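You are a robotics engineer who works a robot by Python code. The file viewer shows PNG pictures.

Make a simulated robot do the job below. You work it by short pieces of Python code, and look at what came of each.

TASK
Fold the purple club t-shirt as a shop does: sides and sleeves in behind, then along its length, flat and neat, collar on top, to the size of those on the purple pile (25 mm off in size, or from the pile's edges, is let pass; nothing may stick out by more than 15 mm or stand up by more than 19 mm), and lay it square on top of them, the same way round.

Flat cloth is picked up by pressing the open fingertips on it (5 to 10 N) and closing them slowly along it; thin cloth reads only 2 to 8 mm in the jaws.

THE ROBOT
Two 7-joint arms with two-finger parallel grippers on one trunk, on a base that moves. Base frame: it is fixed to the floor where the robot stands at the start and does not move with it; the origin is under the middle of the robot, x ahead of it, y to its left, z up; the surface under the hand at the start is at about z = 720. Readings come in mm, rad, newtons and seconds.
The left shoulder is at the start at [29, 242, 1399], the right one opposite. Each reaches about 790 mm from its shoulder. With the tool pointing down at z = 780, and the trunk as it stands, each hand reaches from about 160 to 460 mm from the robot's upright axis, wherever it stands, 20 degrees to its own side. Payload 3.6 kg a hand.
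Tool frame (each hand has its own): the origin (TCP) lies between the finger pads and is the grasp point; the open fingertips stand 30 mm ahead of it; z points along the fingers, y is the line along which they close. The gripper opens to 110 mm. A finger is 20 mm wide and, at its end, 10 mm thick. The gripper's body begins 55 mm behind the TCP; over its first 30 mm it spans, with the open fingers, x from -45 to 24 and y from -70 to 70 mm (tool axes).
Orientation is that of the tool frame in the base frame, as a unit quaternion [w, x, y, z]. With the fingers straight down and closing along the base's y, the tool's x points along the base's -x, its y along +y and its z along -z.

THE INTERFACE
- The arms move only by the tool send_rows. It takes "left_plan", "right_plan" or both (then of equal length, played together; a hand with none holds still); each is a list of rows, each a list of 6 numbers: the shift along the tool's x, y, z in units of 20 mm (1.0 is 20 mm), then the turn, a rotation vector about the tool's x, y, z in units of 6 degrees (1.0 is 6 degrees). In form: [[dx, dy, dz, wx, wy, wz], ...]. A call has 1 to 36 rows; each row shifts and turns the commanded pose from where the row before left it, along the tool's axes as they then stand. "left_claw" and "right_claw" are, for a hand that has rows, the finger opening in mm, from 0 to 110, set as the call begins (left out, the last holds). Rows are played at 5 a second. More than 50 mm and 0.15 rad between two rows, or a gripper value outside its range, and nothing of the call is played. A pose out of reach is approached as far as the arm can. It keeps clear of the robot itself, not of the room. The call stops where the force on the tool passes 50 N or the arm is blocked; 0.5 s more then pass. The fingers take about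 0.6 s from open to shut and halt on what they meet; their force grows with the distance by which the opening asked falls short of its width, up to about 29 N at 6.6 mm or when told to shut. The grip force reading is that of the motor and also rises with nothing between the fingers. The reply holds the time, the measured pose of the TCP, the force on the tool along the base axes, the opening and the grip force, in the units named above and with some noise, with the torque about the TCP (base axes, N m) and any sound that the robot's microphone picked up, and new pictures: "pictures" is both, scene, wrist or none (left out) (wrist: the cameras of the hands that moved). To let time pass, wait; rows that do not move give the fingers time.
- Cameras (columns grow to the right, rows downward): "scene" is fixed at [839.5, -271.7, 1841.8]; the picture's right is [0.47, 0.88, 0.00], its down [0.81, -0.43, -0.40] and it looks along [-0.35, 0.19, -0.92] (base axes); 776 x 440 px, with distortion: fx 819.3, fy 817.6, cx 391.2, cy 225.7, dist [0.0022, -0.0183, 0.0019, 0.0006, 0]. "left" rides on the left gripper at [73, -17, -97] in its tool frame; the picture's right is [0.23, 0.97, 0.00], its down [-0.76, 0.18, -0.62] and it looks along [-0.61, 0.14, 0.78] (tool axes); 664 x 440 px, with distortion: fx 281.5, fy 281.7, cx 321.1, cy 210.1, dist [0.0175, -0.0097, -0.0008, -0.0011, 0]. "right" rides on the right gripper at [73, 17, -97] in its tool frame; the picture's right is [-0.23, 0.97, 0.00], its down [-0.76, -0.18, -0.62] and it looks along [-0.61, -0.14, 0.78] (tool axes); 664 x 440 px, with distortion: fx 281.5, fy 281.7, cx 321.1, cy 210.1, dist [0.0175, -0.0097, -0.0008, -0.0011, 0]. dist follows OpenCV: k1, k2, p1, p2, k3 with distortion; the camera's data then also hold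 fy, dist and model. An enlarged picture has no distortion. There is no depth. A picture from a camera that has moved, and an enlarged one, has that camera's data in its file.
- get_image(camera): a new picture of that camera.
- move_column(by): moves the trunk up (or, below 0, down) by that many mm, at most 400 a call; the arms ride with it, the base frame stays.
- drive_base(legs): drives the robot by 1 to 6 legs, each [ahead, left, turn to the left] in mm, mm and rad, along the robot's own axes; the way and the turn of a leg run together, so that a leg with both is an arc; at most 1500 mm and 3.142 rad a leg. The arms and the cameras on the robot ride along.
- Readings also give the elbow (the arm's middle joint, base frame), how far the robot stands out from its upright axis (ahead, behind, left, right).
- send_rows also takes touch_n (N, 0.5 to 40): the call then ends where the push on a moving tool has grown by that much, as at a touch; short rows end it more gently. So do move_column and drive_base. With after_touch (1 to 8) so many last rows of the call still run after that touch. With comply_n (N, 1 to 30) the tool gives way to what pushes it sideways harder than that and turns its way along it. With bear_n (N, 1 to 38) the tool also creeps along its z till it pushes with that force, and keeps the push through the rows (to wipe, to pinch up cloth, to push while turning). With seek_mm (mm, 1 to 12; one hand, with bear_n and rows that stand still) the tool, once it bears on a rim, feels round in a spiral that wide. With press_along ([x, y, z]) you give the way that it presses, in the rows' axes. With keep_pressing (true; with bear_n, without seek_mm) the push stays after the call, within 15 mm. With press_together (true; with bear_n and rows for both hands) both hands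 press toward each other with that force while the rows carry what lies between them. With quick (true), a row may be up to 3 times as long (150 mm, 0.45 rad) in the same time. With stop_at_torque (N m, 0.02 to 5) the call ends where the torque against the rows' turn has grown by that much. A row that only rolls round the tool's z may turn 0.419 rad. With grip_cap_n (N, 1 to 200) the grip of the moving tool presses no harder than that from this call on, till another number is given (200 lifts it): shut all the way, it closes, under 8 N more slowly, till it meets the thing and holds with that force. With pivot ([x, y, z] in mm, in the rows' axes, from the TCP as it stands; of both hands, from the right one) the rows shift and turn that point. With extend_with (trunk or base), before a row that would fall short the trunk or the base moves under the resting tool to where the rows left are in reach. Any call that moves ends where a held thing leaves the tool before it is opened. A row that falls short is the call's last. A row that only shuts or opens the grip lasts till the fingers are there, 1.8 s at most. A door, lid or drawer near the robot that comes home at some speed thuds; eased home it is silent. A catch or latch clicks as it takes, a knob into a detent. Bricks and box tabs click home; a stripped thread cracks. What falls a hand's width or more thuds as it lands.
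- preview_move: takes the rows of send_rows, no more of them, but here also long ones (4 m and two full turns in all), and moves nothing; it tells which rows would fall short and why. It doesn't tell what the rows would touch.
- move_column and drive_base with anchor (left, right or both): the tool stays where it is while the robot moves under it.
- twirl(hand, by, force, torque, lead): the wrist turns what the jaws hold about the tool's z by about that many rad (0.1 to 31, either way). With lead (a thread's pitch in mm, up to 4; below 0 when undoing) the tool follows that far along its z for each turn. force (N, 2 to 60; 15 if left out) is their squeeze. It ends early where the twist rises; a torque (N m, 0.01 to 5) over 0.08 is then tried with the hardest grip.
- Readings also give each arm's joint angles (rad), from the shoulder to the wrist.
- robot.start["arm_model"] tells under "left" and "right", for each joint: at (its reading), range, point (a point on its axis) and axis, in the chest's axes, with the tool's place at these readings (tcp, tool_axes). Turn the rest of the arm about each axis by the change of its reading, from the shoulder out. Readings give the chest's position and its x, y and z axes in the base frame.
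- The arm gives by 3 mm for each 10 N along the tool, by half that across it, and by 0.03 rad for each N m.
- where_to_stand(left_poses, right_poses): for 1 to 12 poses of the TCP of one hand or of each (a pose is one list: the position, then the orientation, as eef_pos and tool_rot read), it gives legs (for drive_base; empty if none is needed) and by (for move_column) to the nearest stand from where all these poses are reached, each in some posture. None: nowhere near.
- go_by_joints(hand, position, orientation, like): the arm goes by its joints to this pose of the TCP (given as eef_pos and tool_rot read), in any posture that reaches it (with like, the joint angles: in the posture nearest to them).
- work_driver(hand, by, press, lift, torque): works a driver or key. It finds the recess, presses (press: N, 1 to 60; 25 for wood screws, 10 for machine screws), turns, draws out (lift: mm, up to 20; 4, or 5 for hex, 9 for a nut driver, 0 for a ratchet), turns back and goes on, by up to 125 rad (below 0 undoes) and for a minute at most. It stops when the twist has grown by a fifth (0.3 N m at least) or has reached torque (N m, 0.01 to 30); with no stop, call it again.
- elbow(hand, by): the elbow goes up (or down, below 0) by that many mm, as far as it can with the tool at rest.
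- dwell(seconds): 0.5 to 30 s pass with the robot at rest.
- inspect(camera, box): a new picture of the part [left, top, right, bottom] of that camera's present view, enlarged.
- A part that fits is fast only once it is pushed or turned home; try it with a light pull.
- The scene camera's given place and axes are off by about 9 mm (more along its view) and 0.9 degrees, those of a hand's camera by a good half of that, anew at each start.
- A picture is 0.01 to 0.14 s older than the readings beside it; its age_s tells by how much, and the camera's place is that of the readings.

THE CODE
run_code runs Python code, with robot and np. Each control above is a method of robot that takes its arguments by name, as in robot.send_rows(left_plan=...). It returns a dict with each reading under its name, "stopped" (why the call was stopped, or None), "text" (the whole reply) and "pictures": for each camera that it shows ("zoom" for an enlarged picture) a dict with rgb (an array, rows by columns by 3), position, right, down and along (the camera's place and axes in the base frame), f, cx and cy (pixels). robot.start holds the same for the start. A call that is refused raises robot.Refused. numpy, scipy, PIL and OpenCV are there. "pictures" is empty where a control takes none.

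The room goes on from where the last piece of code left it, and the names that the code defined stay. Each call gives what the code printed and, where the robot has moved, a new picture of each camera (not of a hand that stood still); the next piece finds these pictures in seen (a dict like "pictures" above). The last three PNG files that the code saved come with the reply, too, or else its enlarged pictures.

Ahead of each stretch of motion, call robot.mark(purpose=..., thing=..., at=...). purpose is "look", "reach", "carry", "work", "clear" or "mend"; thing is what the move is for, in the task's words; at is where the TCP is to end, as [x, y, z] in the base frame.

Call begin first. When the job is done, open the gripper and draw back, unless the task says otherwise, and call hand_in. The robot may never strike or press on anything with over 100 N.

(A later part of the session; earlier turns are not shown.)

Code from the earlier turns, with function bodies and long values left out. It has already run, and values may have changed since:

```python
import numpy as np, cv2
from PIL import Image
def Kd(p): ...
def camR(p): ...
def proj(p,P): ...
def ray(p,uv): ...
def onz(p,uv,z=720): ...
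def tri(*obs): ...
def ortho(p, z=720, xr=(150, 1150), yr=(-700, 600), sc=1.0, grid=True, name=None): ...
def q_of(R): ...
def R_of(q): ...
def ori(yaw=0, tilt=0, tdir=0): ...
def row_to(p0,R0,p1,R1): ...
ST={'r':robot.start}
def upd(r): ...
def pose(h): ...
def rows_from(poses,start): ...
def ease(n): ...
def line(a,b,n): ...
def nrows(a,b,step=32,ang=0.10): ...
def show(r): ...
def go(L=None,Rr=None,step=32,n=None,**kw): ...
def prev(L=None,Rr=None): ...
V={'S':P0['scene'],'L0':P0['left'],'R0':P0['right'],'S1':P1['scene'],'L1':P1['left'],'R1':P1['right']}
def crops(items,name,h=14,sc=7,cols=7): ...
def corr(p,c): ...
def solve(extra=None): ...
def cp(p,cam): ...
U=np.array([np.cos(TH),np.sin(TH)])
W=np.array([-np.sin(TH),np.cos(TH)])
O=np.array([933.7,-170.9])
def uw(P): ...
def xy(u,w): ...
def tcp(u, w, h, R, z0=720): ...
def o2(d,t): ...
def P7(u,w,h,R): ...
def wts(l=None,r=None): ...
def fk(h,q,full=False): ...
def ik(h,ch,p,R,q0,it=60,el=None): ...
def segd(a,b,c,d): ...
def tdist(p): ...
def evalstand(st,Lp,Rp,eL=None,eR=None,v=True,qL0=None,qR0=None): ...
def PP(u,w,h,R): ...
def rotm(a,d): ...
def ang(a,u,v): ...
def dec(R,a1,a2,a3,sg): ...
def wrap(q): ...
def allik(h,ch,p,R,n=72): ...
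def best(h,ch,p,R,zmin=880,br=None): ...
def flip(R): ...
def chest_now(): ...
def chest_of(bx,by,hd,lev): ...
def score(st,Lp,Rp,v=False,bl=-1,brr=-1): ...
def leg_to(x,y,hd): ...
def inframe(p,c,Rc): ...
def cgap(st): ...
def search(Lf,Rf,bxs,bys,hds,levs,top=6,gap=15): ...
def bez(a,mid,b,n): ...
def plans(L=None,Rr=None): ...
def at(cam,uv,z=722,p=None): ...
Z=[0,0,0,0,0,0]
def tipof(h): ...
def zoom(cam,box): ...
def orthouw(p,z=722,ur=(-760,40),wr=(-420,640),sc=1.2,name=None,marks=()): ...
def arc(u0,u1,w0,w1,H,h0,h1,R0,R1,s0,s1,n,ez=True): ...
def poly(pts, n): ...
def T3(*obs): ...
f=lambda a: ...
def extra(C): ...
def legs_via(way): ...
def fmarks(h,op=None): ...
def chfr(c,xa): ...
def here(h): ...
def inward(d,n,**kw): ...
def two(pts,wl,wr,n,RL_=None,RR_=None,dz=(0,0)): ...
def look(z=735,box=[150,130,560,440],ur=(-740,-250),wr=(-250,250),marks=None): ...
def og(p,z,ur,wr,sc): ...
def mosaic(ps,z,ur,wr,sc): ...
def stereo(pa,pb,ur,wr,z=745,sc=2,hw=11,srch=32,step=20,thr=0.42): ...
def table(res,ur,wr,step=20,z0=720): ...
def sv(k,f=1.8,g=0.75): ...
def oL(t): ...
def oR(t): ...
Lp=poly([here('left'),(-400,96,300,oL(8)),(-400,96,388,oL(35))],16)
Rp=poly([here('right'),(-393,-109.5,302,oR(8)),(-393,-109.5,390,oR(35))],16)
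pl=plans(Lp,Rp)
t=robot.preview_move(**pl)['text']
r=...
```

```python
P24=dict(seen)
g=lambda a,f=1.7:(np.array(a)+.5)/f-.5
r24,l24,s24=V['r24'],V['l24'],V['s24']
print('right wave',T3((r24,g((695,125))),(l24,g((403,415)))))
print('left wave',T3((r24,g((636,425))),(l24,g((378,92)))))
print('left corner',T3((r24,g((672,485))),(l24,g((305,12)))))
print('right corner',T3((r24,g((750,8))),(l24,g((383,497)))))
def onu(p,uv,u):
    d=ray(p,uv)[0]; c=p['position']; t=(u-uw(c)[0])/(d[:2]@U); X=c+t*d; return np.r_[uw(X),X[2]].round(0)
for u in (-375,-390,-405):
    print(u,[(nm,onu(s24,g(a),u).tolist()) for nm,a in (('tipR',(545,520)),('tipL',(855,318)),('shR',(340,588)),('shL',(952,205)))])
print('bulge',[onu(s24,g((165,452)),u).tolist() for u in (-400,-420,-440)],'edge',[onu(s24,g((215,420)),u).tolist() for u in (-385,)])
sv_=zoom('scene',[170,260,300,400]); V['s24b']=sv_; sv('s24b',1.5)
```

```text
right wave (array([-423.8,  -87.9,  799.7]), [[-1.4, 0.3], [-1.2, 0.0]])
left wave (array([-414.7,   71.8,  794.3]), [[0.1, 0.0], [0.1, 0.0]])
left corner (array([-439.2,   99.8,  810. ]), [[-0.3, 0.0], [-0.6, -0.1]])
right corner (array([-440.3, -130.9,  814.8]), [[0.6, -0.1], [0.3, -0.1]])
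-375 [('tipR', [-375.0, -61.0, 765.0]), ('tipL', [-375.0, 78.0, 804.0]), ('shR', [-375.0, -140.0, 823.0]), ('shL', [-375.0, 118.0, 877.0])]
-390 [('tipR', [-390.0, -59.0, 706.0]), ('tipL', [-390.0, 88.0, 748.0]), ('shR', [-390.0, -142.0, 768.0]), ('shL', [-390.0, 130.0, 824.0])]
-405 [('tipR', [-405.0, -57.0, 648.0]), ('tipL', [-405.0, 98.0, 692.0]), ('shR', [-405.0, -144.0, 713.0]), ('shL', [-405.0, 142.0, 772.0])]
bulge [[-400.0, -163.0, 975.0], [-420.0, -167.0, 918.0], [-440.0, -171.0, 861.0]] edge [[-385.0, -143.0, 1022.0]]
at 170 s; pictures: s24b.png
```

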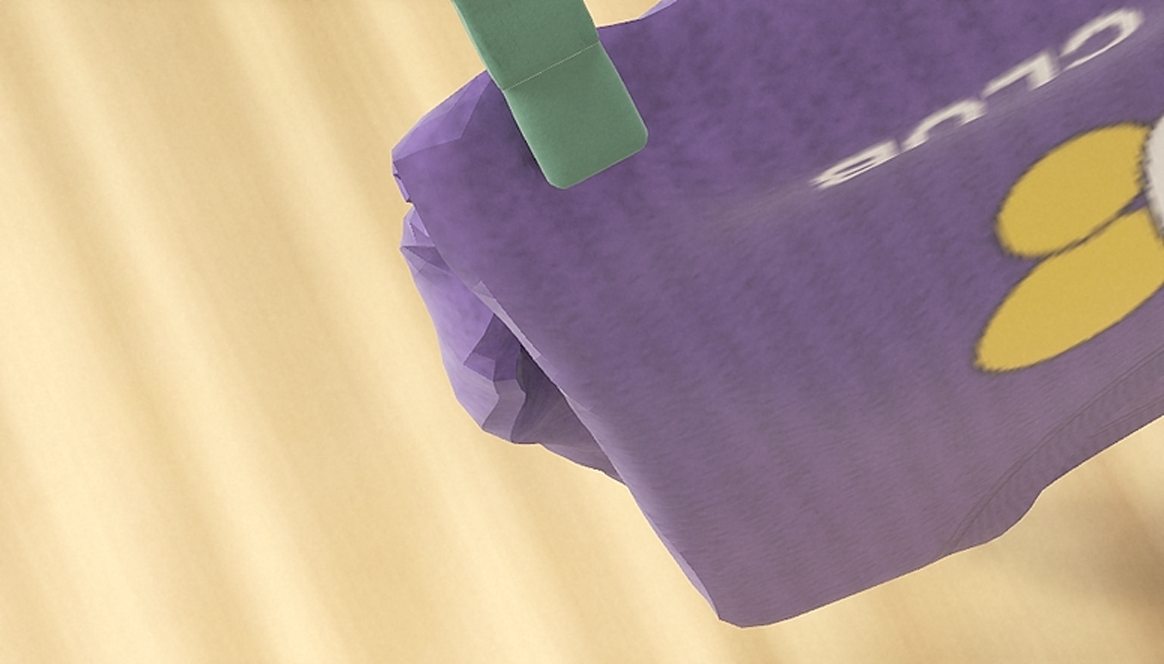

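```python
lg=legs_via([(45,130,2.6),(150,240,2.8)])
r=upd(robot.drive_base(legs=lg)); show(r); print(tipof('left'),tipof('right'))
```

```text
chest gaps [91, 84, 78, 72, 66, 60, 54, 50, 53, 62, 58, 55, 53, 53, 53, 54, 55, 56, 57, 58]
t 176.6 stopped: None
left [ 666.9  366.1 1136.3] z [ 0.57  0.04 -0.82] y [0.82 0.05 0.57] F [-0.1, 0.1, -0.5] open 6.7 grip 23.5 elbow [478.9, 628.0, 1219.1] q [1.768, 0.518, -1.318, 1.937, 1.836, -2.107, 0.48]
right [ 685.2  160.9 1138.3] z [ 0.57  0.03 -0.82] y [-0.82 -0.05 -0.57] F [-0.3, 0.4, -0.4] open 6.2 grip 23.9 elbow [516.1, -120.9, 1232.8] q [1.822, 0.541, -1.377, 1.916, 1.824, -2.018, 0.419]
base [145.4, 238.2, 0.057] chest [197.3, 240.2, 1197.8] [0.9888, 0.0545, -0.1387] travel [-311.0, 452.0] out [560.0, 320.0, 440.0, 440.0]
[-226.5  548.2 1108.8] [-217.   342.2 1110.7]
at 177 s; pictures: scene, right, left
```

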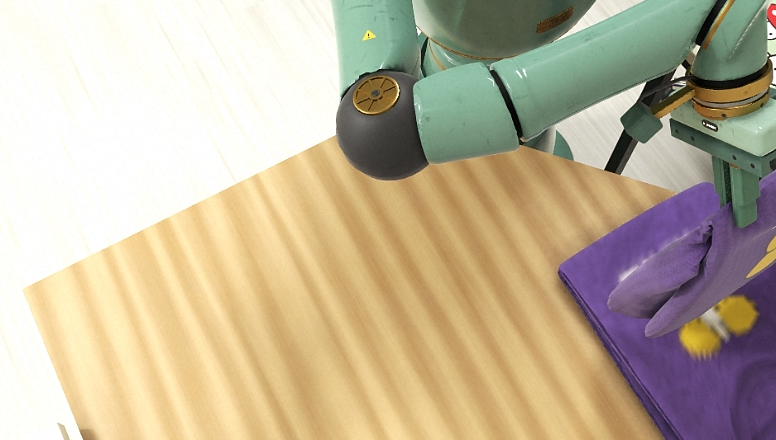

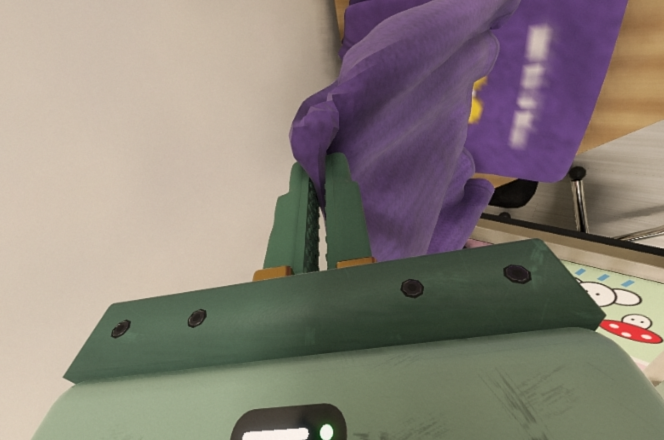

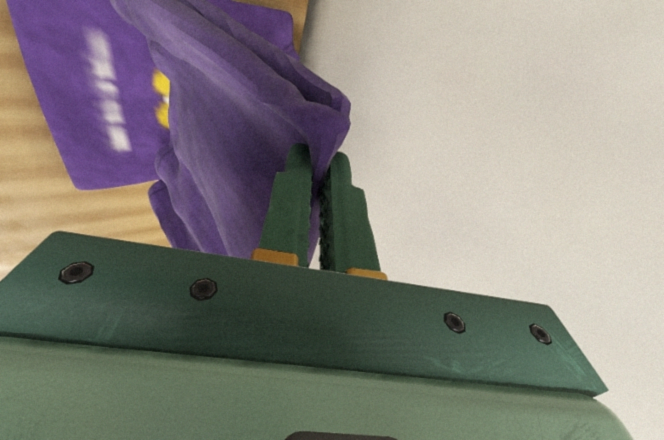

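```python
P25=dict(seen)
V['s25']=zoom('scene',[590,170,776,360]); sv('s25',1.8)
PILE=[(-353,297),(-355,571),(-25,578),(-25,301),(-353,297)]
a=orthouw(cp(P25['left'],'left'),z=749,ur=(-420,60),wr=(250,640),sc=1.7,marks=[PILE])
b=orthouw(cp(P25['right'],'right'),z=749,ur=(-420,60),wr=(250,640),sc=1.7,marks=[PILE])
Image.fromarray(np.hstack([a,b])).save('o.png')
```

```text
at 178 s; pictures: s25.png, o.png
```

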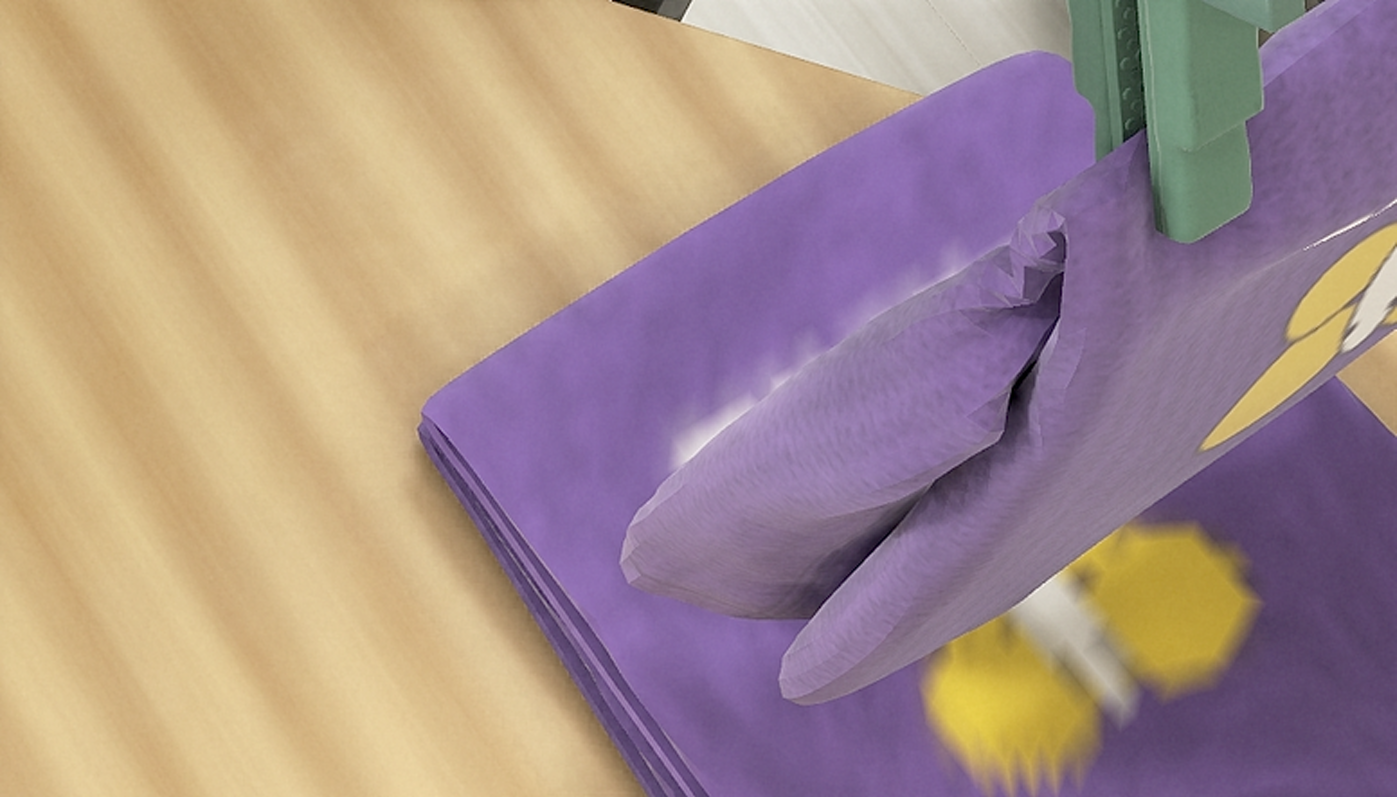

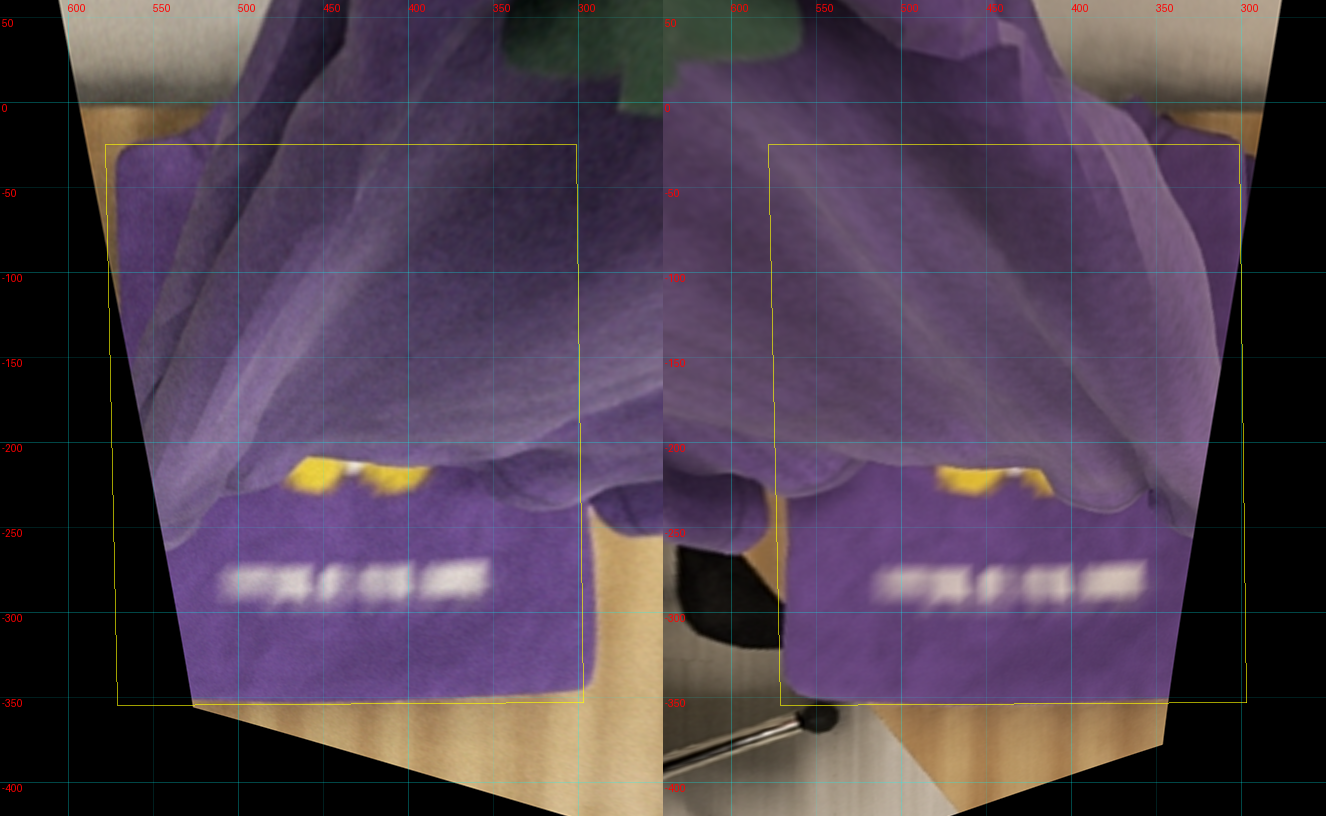

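```python
import inspect as _i
print(tipof('left'),tipof('right'))
print(PILE)
from PIL import Image
for c in ['scene','left','right']:
    r=robot.get_image(camera=c)
    Image.fromarray(r['pictures'][c]['rgb']).save(c+'.png')
```

```text
[-226.5  548.2 1108.8] [-217.   342.2 1110.7]
[(-353, 297), (-355, 571), (-25, 578), (-25, 301), (-353, 297)]
at 178 s; pictures: scene.png, left.png, right.png
```

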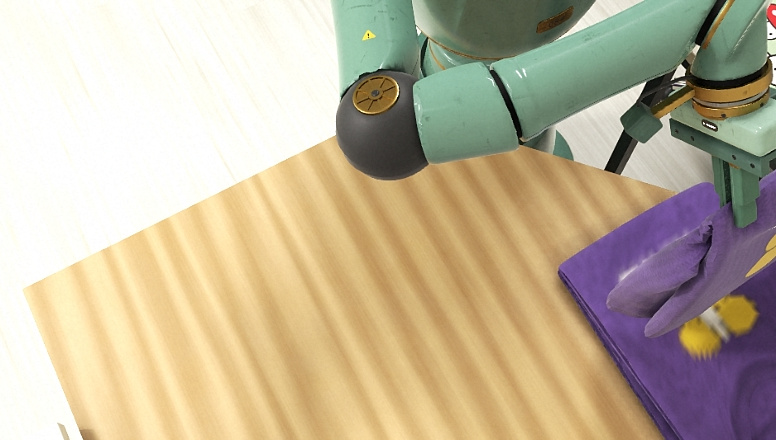

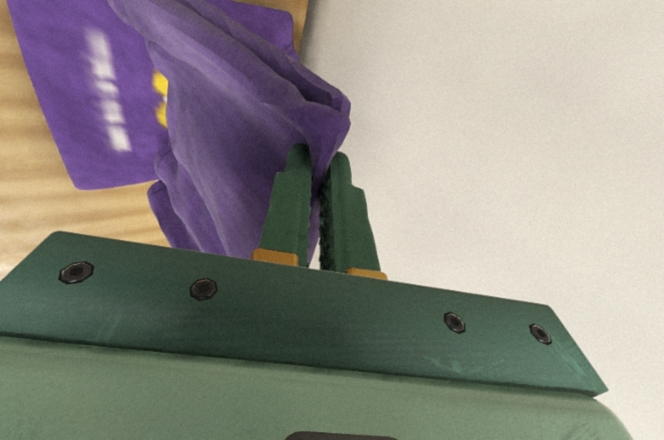

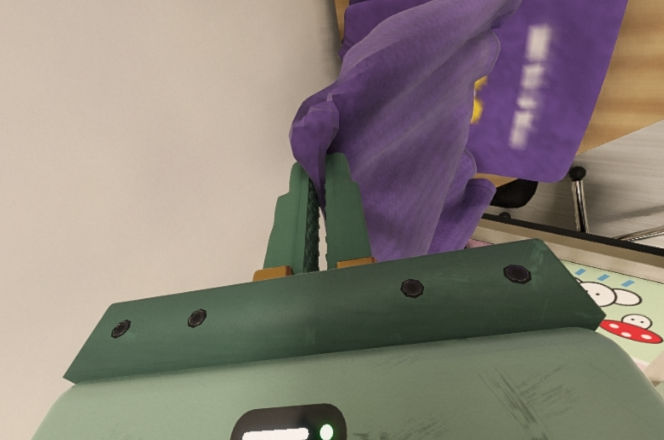

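```python
WL,WR=538,332
def pathLR(pts,n):
    # pts: (u,h,tilt) for the left fingertip; right gets its known offset
    L=poly([here('left')]+[(u,WL,h,oL(t)) for u,h,t in pts],n)
    Rr=poly([here('right')]+[(u+7,WR,h+2,oR(t)) for u,h,t in pts],n)
    return L,Rr
L,Rr=pathLR([(-90,389,42),(-32,378,45)],14)
print(robot.preview_move(**plans(L,Rr))['text'])
L2,R2=pathLR([(-90,389,42),(-32,378,45),(-32,340,45),(-100,300,45),(-320,50,58)],36)
print(robot.preview_move(**plans(L2,R2))['text'])
show(ST['r'])
```

```text
every row is in reach
every row is in reach
t 176.6 stopped: None
left [ 666.9  366.1 1136.3] z [ 0.57  0.04 -0.82] y [0.82 0.05 0.57] F [-0.1, 0.1, -0.5] open 6.7 grip 23.5 elbow [478.9, 628.0, 1219.1] q [1.768, 0.518, -1.318, 1.937, 1.836, -2.107, 0.48]
right [ 685.2  160.9 1138.3] z [ 0.57  0.03 -0.82] y [-0.82 -0.05 -0.57] F [-0.3, 0.4, -0.4] open 6.2 grip 23.9 elbow [516.1, -120.9, 1232.8] q [1.822, 0.541, -1.377, 1.916, 1.824, -2.018, 0.419]
base [145.4, 238.2, 0.057] chest [197.3, 240.2, 1197.8] [0.9888, 0.0545, -0.1387] travel [-311.0, 452.0] out [560.0, 320.0, 440.0, 440.0]
at 178 s; pictures: scene
```

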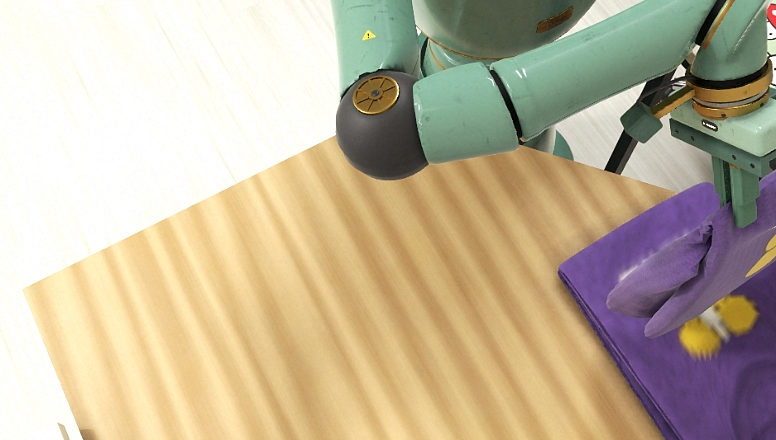

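```python
robot.mark(purpose='carry',thing='folded purple club t-shirt onto the purple pile',at=[float(x) for x in L2[-1][0]])
L,Rr=pathLR([(-90,389,42),(-32,380,45)],14)
r=upd(robot.send_rows(**plans(L,Rr))); show(r); print(tipof('left'),tipof('right'))
```

```text
t 181.4 stopped: None
left [ 857.6  364.1 1124.8] z [ 0.7   0.03 -0.71] y [0.71 0.03 0.7 ] F [-0.1, -0.2, -0.5] open 6.6 grip 23.1 elbow [510.1, 540.0, 1186.1] q [1.646, 0.218, -1.211, 1.124, 1.244, -1.574, -0.264]
right [ 873.   158.1 1126.9] z [ 0.71  0.03 -0.71] y [-0.71 -0.03 -0.71] F [-0.6, 0.0, -0.3] open 6.2 grip 23.6 elbow [538.9, -47.0, 1194.1] q [1.677, 0.293, -1.269, 1.15, 1.288, -1.532, -0.269]
base [145.3, 238.0, 0.057] chest [197.0, 239.7, 1197.9] [0.9889, 0.0545, -0.1386] travel [-311.0, 452.0] out [750.0, 320.0, 360.0, 380.0]
["left joints allow a turn about the tool's z of: [2.793, -3.84]", "right joints allow a turn about the tool's z of: [4.014, -2.793]"]
[ -32.   537.8 1100. ] [ -25.4  331.4 1102.1]
at 182 s; pictures: scene, right, left
```

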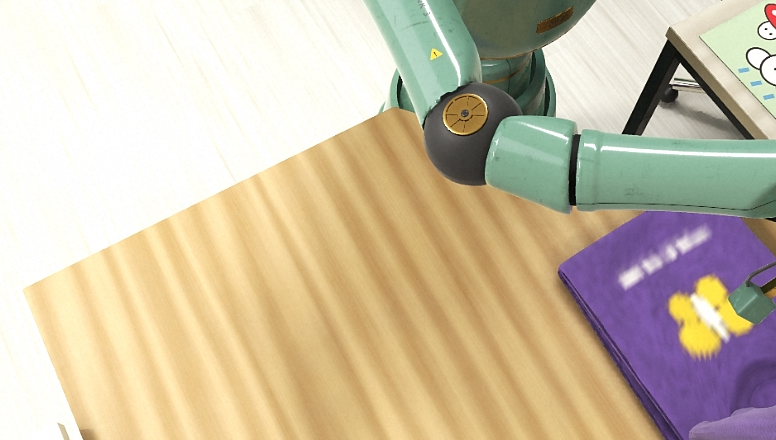

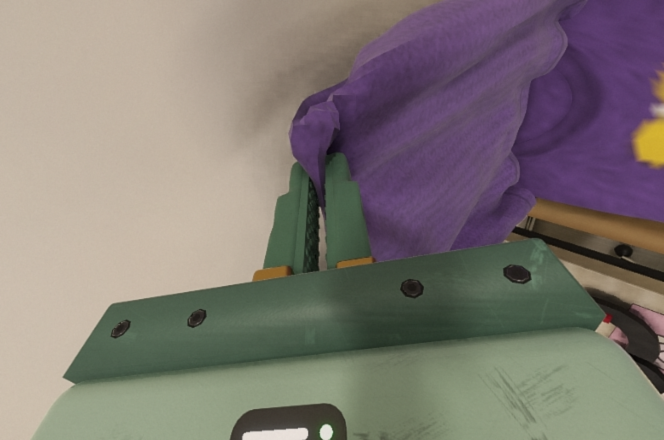

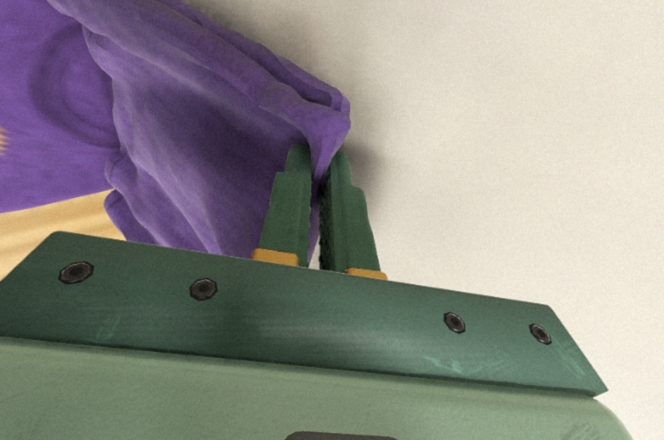

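```python
V['l1']=zoom('left',[0,0,332,240]); V['r1']=zoom('right',[332,0,664,240]); V['s1']=zoom('scene',[576,300,776,440])
sv('l1',1.8); sv('r1',1.8); sv('s1',1.5)
print(V['l1']['rgb'].shape,V['r1']['rgb'].shape,V['s1']['rgb'].shape)
for k in ['l1','r1']: print(k,uw(V[k]['position']),V[k]['position'][2])
```

```text
(441, 664, 3) (441, 664, 3) (443, 776, 3)
l1 [-130.32758868  605.77311131] 1180.9281506552306
r1 [-128.81657671  254.82888883] 1184.5036902333147
at 183 s; pictures: l1.png, r1.png, s1.png
```

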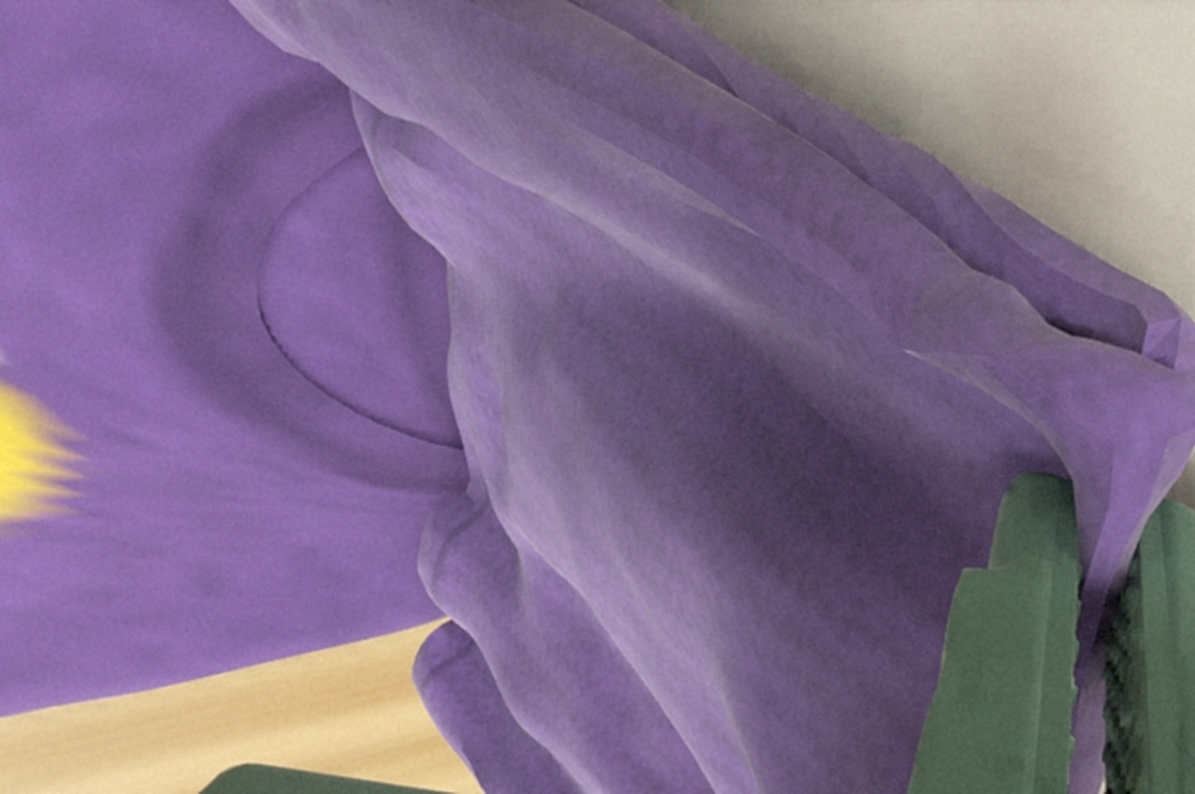

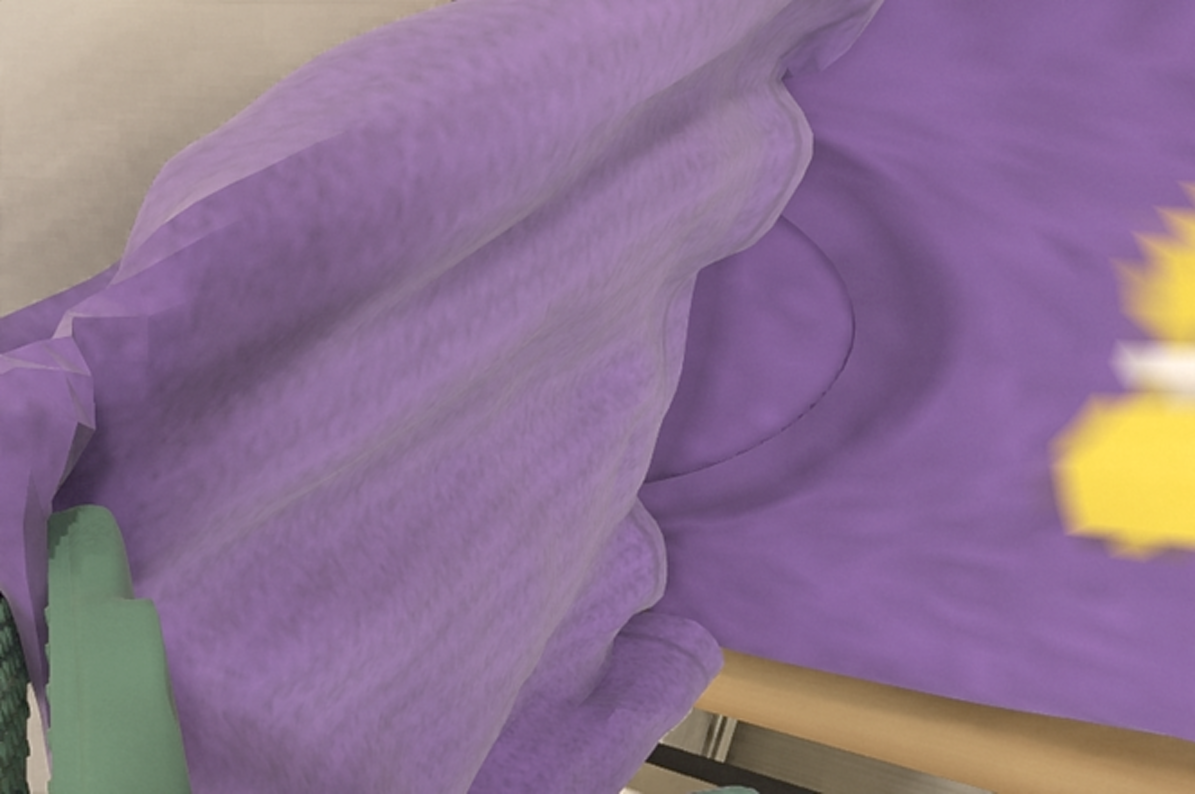

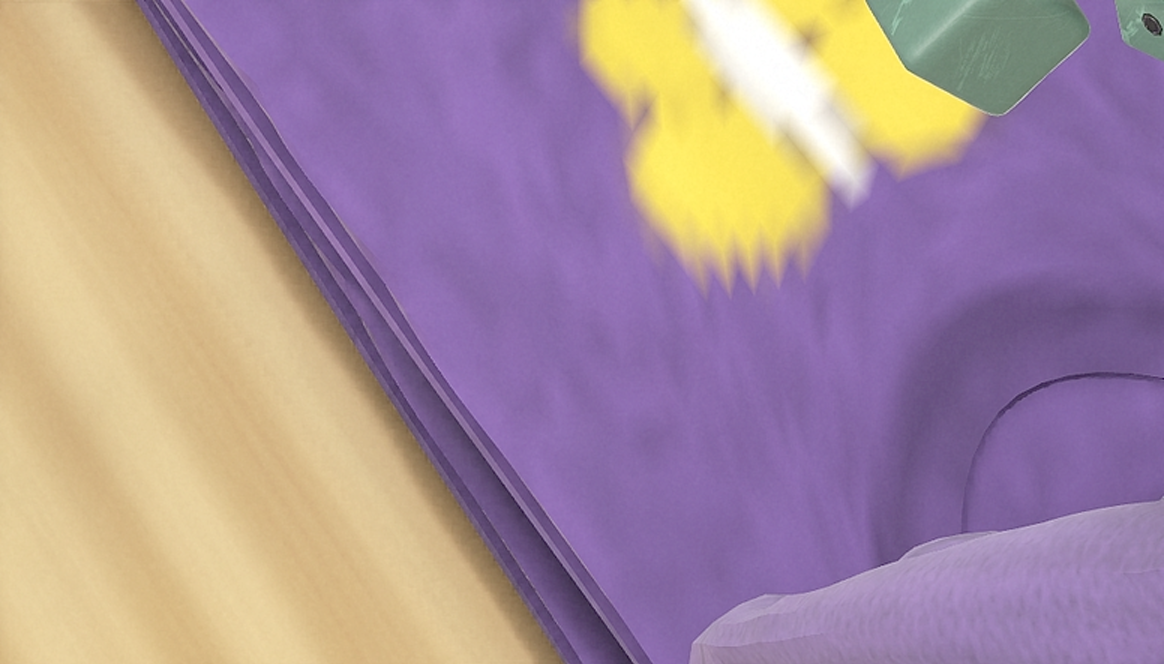

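```python
def atz(k,uv,z,f=1.8):
    P=onz(V[k],np.array(uv)/f,z); return np.round(uw(P),1)
for z in (775,790):
    print('z',z)
    print('L hem',[atz('l1',p,z).tolist() for p in [(235,0),(320,62),(360,120),(400,215),(448,265),(450,370),(470,490),(420,565),(445,615),(415,670)]])
    print('R hem',[atz('r1',p,z).tolist() for p in [(880,5),(785,78),(812,140),(760,240),(697,270),(680,380),(640,490),(665,580),(722,660)]])
    print('S',[atz('s1',p,z,1.5).tolist() for p in [(692,650),(760,597),(920,543),(1160,500)]])
print('pile collar L',atz('l1',(258,295),749),'R',atz('r1',(855,320),749),'S',atz('s1',(1000,410),749,1.5))
print('pile edges: L cam right edge',atz('l1',(0,716),745),atz('l1',(440,620),745),' R cam left edge',atz('r1',(725,650),745),atz('r1',(1190,738),745))
print('S right edge',atz('s1',(182,0),749,1.5),atz('s1',(650,660),749,1.5))
```

```text
z 775
L hem [[[-60.3, 534.1]], [[-43.6, 520.7]], [[-36.6, 505.5]], [[-31.2, 476.9]], [[-19.6, 460.1]], [[-25.5, 421.2]], [[-26.9, 369.6]], [[-50.4, 338.7]], [[-45.9, 311.2]], [[-61.9, 286.0]]]
R hem [[[-59.5, 322.5]], [[-40.1, 338.8]], [[-51.2, 357.2]], [[-43.4, 387.6]], [[-26.3, 397.9]], [[-27.8, 439.4]], [[-21.0, 489.0]], [[-37.2, 530.8]], [[-65.4, 566.0]]]
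S [[[-67.8, 301.2]], [[-69.9, 325.6]], [[-59.9, 372.0]], [[-36.8, 435.5]]]
z 790
L hem [[[-62.9, 536.8]], [[-46.8, 523.9]], [[-40.1, 509.2]], [[-34.8, 481.7]], [[-23.7, 465.5]], [[-29.4, 428.0]], [[-30.7, 378.3]], [[-53.3, 348.6]], [[-49.0, 322.1]], [[-64.4, 297.8]]]
R hem [[[-62.1, 320.0]], [[-43.4, 335.8]], [[-54.0, 353.4]], [[-46.5, 382.8]], [[-30.0, 392.6]], [[-31.5, 432.7]], [[-25.0, 480.4]], [[-40.6, 520.7]], [[-67.7, 554.6]]]
S [[[-68.3, 295.5]], [[-70.3, 319.6]], [[-60.5, 365.3]], [[-37.7, 427.9]]]
pile collar L [[-72.2 441.5]] R [[-72.4 423.9]] S [[-76.8 426.7]]
pile edges: L cam right edge [[-183.9  289.7]] [[-42.1 287.3]]  R cam left edge [[-60.8 582.7]] [[-205.   572.9]]
S right edge [[-290.2  298.4]] [[-70.6 299.4]]
at 183 s; pictures: none, as the robot has not moved
```

```python
def avgpic(cam,box,n=6):
    ps=[zoom(cam,box) for _ in range(n)]; p=dict(ps[0]); p['rgb']=np.mean([q['rgb'].astype(np.float32) for q in ps],0); return p
pl=avgpic('left',[332,0,664,330]); pr=avgpic('right',[0,40,332,370])
def wallimg(p,u,zr=(1060,1260),wr=(300,580),sc=1.5):
    zs=np.arange(zr[1],zr[0],-1/sc); ws=np.arange(wr[1],wr[0],-1/sc); A,B=np.meshgrid(zs,ws,indexing='ij')
    XY=O+u*U+B.reshape(-1,1)*W; uv=proj(p,np.c_[XY,A.ravel()]).astype(np.float32)
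    return cv2.remap(p['rgb'].mean(2).astype(np.float32),uv[:,0].reshape(A.shape),uv[:,1].reshape(A.shape),cv2.INTER_LINEAR)
def hp(a,s1=1.5,s2=8): return cv2.GaussianBlur(a,(0,0),s1)-cv2.GaussianBlur(a,(0,0),s2)
a=wallimg(pl,25); b=wallimg(pr,25)
Image.fromarray(np.clip(np.vstack([np.hstack([a,b]),128+40*np.hstack([hp(a),hp(b)])]),0,255).astype(np.uint8)).save('o.png')
for u in range(0,60,3):
    a=wallimg(pl,u,zr=(1130,1230),wr=(370,500)); b=wallimg(pr,u,zr=(1130,1230),wr=(370,500))
    A=hp(a)[15:-15,15:-15]; B=hp(b)[20:-20,15:-15]
    m=cv2.matchTemplate(A,B,cv2.TM_CCOEFF_NORMED); print(u,round(float(m.max()),2),int(m.argmax())-5,end=' | ')
```

```text
0 0.01 5 | 3 0.03 3 | 6 0.02 -1 | 9 0.01 -5 | 12 0.04 -3 | 15 0.05 2 | 18 0.05 5 | 21 0.01 -5 | 24 0.02 -5 | 27 0.02 -5 | 30 0.01 -5 | 33 0.01 -5 | 36 0.05 5 | 39 0.06 1 | 42 0.07 -5 | 45 0.04 -5 | 48 -0.04 -5 | 51 -0.01 5 | 54 0.04 -1 | 57 0.06 -5 |
at 183 s; pictures: o.png
```

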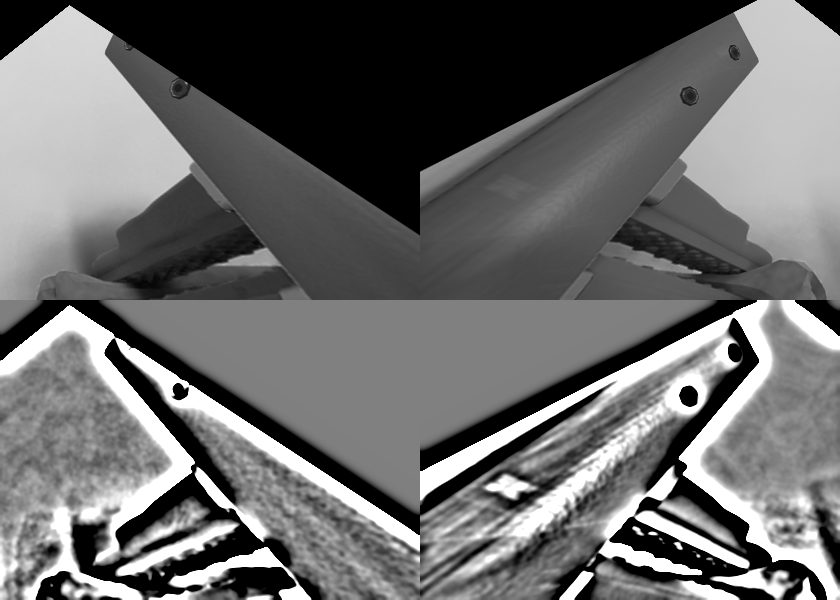

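```python
L,Rr=pathLR([(-16,374,48),(-11,356,50)],6)
r=upd(robot.send_rows(**plans(L,Rr))); show(r); print(tipof('left'),tipof('right'))
pl2=avgpic('left',[332,0,664,330]); pr2=avgpic('right',[0,40,332,370])
for nm,(p,q,wr) in {'L':(pl,pl2,(535,680)),'R':(pr,pr2,(190,335))}.items():
    out=[]
    for u in range(6,50,2):
        a=wallimg(p,u,zr=(1060,1220),wr=wr); b=wallimg(q,u,zr=(1060,1220),wr=wr)
        ok=cv2.erode(((a>0.8*np.median(a[a>90]))&(b>0.8*np.median(b[b>90]))).astype(np.uint8),np.ones((31,31)))>0
        A=hp(a,1.2,5); B=hp(b,1.2,5); best=(-1,)
        for dy in range(-2,3):
            for dx in range(-2,3):
                Bs=np.roll(B,(dy,dx),(0,1)); c=np.corrcoef(A[ok],Bs[ok])[0,1]
                if dx==0 and dy==0: c0=c
                if c>best[0]: best=(c,dy,dx)
        out.append((u,round(float(c0),2),round(float(best[0]),2),best[1],best[2]))
    print(nm,out)
```

```text
t 185.1 stopped: None
left [ 876.1  364.7 1099. ] z [ 0.77  0.03 -0.64] y [0.64 0.03 0.77] F [0.1, 0.0, -0.8] open 6.6 grip 23.0 elbow [508.9, 538.2, 1167.9] q [1.592, 0.215, -1.246, 1.1, 1.073, -1.407, -0.278]
right [ 892.5  160.4 1101. ] z [ 0.77  0.03 -0.64] y [-0.64 -0.03 -0.77] F [-0.5, 0.2, -0.6] open 6.2 grip 23.5 elbow [538.9, -42.1, 1177.1] q [1.623, 0.278, -1.299, 1.112, 1.115, -1.372, -0.286]
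base [145.3, 238.0, 0.057] chest [196.8, 239.6, 1197.9] [0.9889, 0.0545, -0.1383] travel [-311.0, 452.0] out [770.0, 320.0, 360.0, 370.0]
["left joints allow a turn about the tool's z of: [2.793, -4.014]", "right joints allow a turn about the tool's z of: [4.014, -2.793]"]
[ -11.7  537.6 1075.9] [  -4.   332.8 1077.9]
L [(6, 0.08, 0.14, -2, -2), (8, 0.09, 0.15, -2, -2), (10, 0.1, 0.16, -2, -1), (12, 0.12, 0.17, -2, 0), (14, 0.12, 0.17, -2, -1), (16, 0.13, 0.17, -2, -2), (18, 0.13, 0.16, -2, -2), (20, 0.14, 0.17, -1, -2), (22, 0.16, 0.17, -1, -2), (24, 0.18, 0.18, 0, -1), (26, 0.18, 0.18, 0, 0), (28, 0.19, 0.19, 0, 0), (30, 0.18, 0.18, 0, 0), (32, 0.14, 0.15, 1, 0), (34, 0.09, 0.1, 1, -2), (36, 0.06, 0.06, 1, -2), (38, 0.03, 0.04, 0, -2), (40, 0.02, 0.04, -2, -2), (42, 0.01, 0.04, -2, -2), (44, 0.01, 0.05, -2, -2), (46, -0.01, 0.04, -2, -2), (48, -0.01, 0.05, -2, -2)]
R [(6, 0.11, 0.24, -2, 2), (8, 0.13, 0.25, -2, 2), (10, 0.15, 0.25, -2, 2), (12, 0.16, 0.25, -2, 2), (14, 0.17, 0.26, -2, 2), (16, 0.18, 0.27, -2, 2), (18, 0.2, 0.27, -2, 2), (20, 0.2, 0.27, -2, 2), (22, 0.21, 0.28, -2, 2), (24, 0.23, 0.27, -2, 2), (26, 0.23, 0.27, -2, 2), (28, 0.24, 0.26, -2, 1), (30, 0.24, 0.25, -1, 0), (32, 0.24, 0.25, -1, 1), (34, 0.25, 0.25, 0, 1), (36, 0.24, 0.25, 0, 1), (38, 0.25, 0.25, 0, 0), (40, 0.26, 0.26, 0, 0), (42, 0.24, 0.24, 0, 0), (44, 0.22, 0.22, 0, 0), (46, 0.18, 0.18, 0, 0), (48, 0.15, 0.15, 0, 0)]
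at 186 s; pictures: scene, right, left, 366_zoom.png, 367_zoom.png, 368_zoom.png
```

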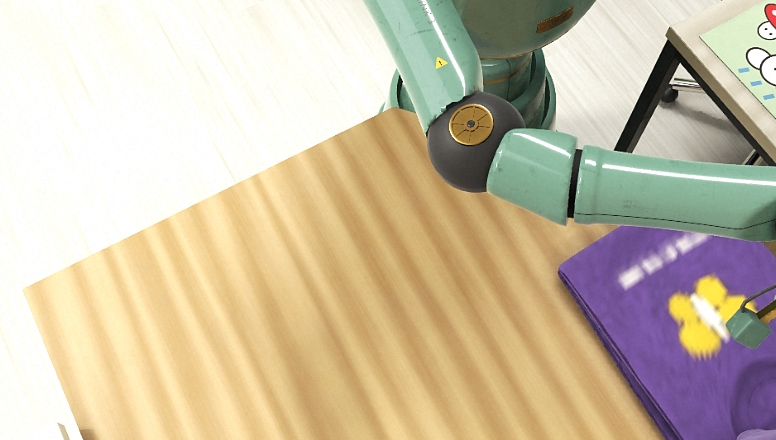

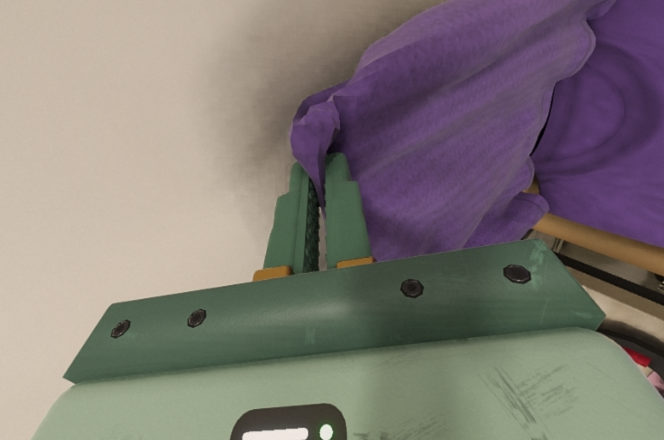

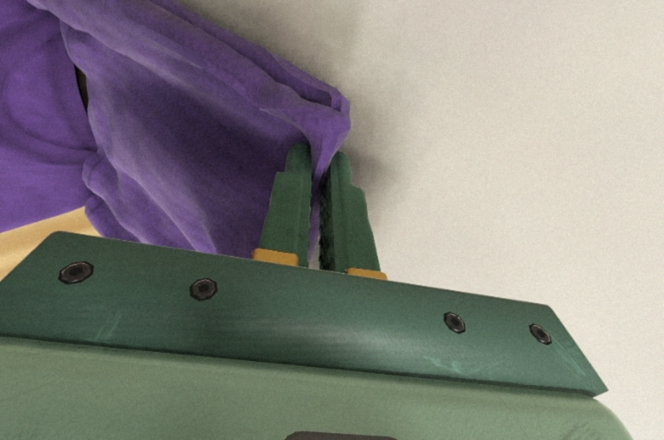

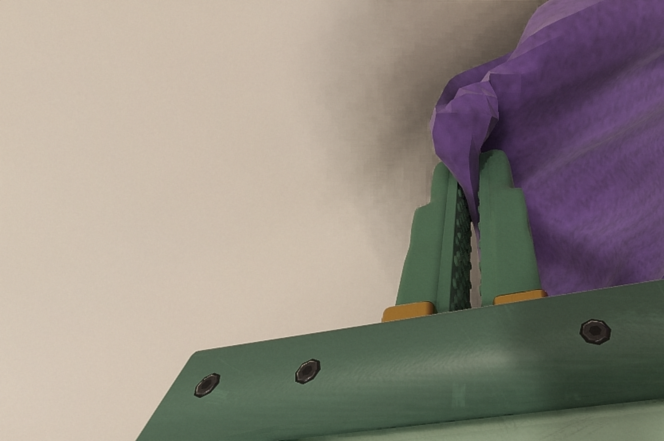

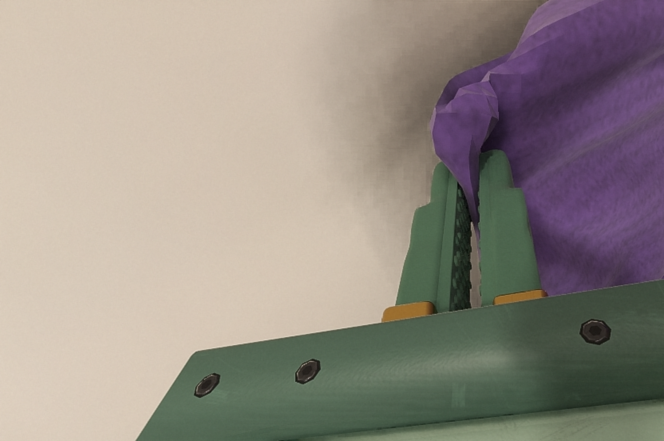

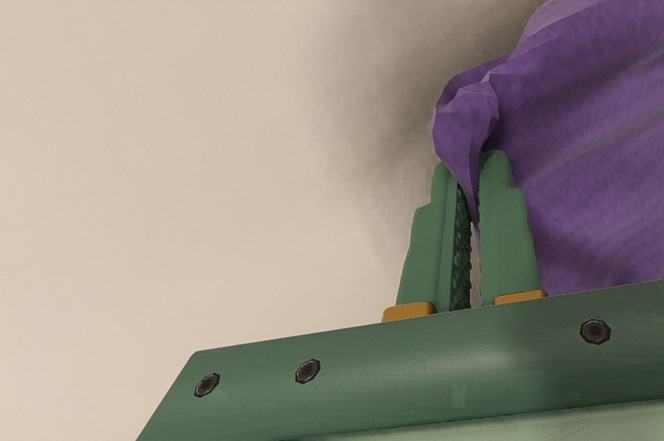

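```python
V['l1']=zoom('left',[0,0,332,240]); V['r1']=zoom('right',[332,0,664,240]); V['s1']=zoom('scene',[626,340,776,440])
sv('l1',1.8); sv('r1',1.8); sv('s1',1.2)
```

```text
at 186 s; pictures: l1.png, r1.png, s1.png
```

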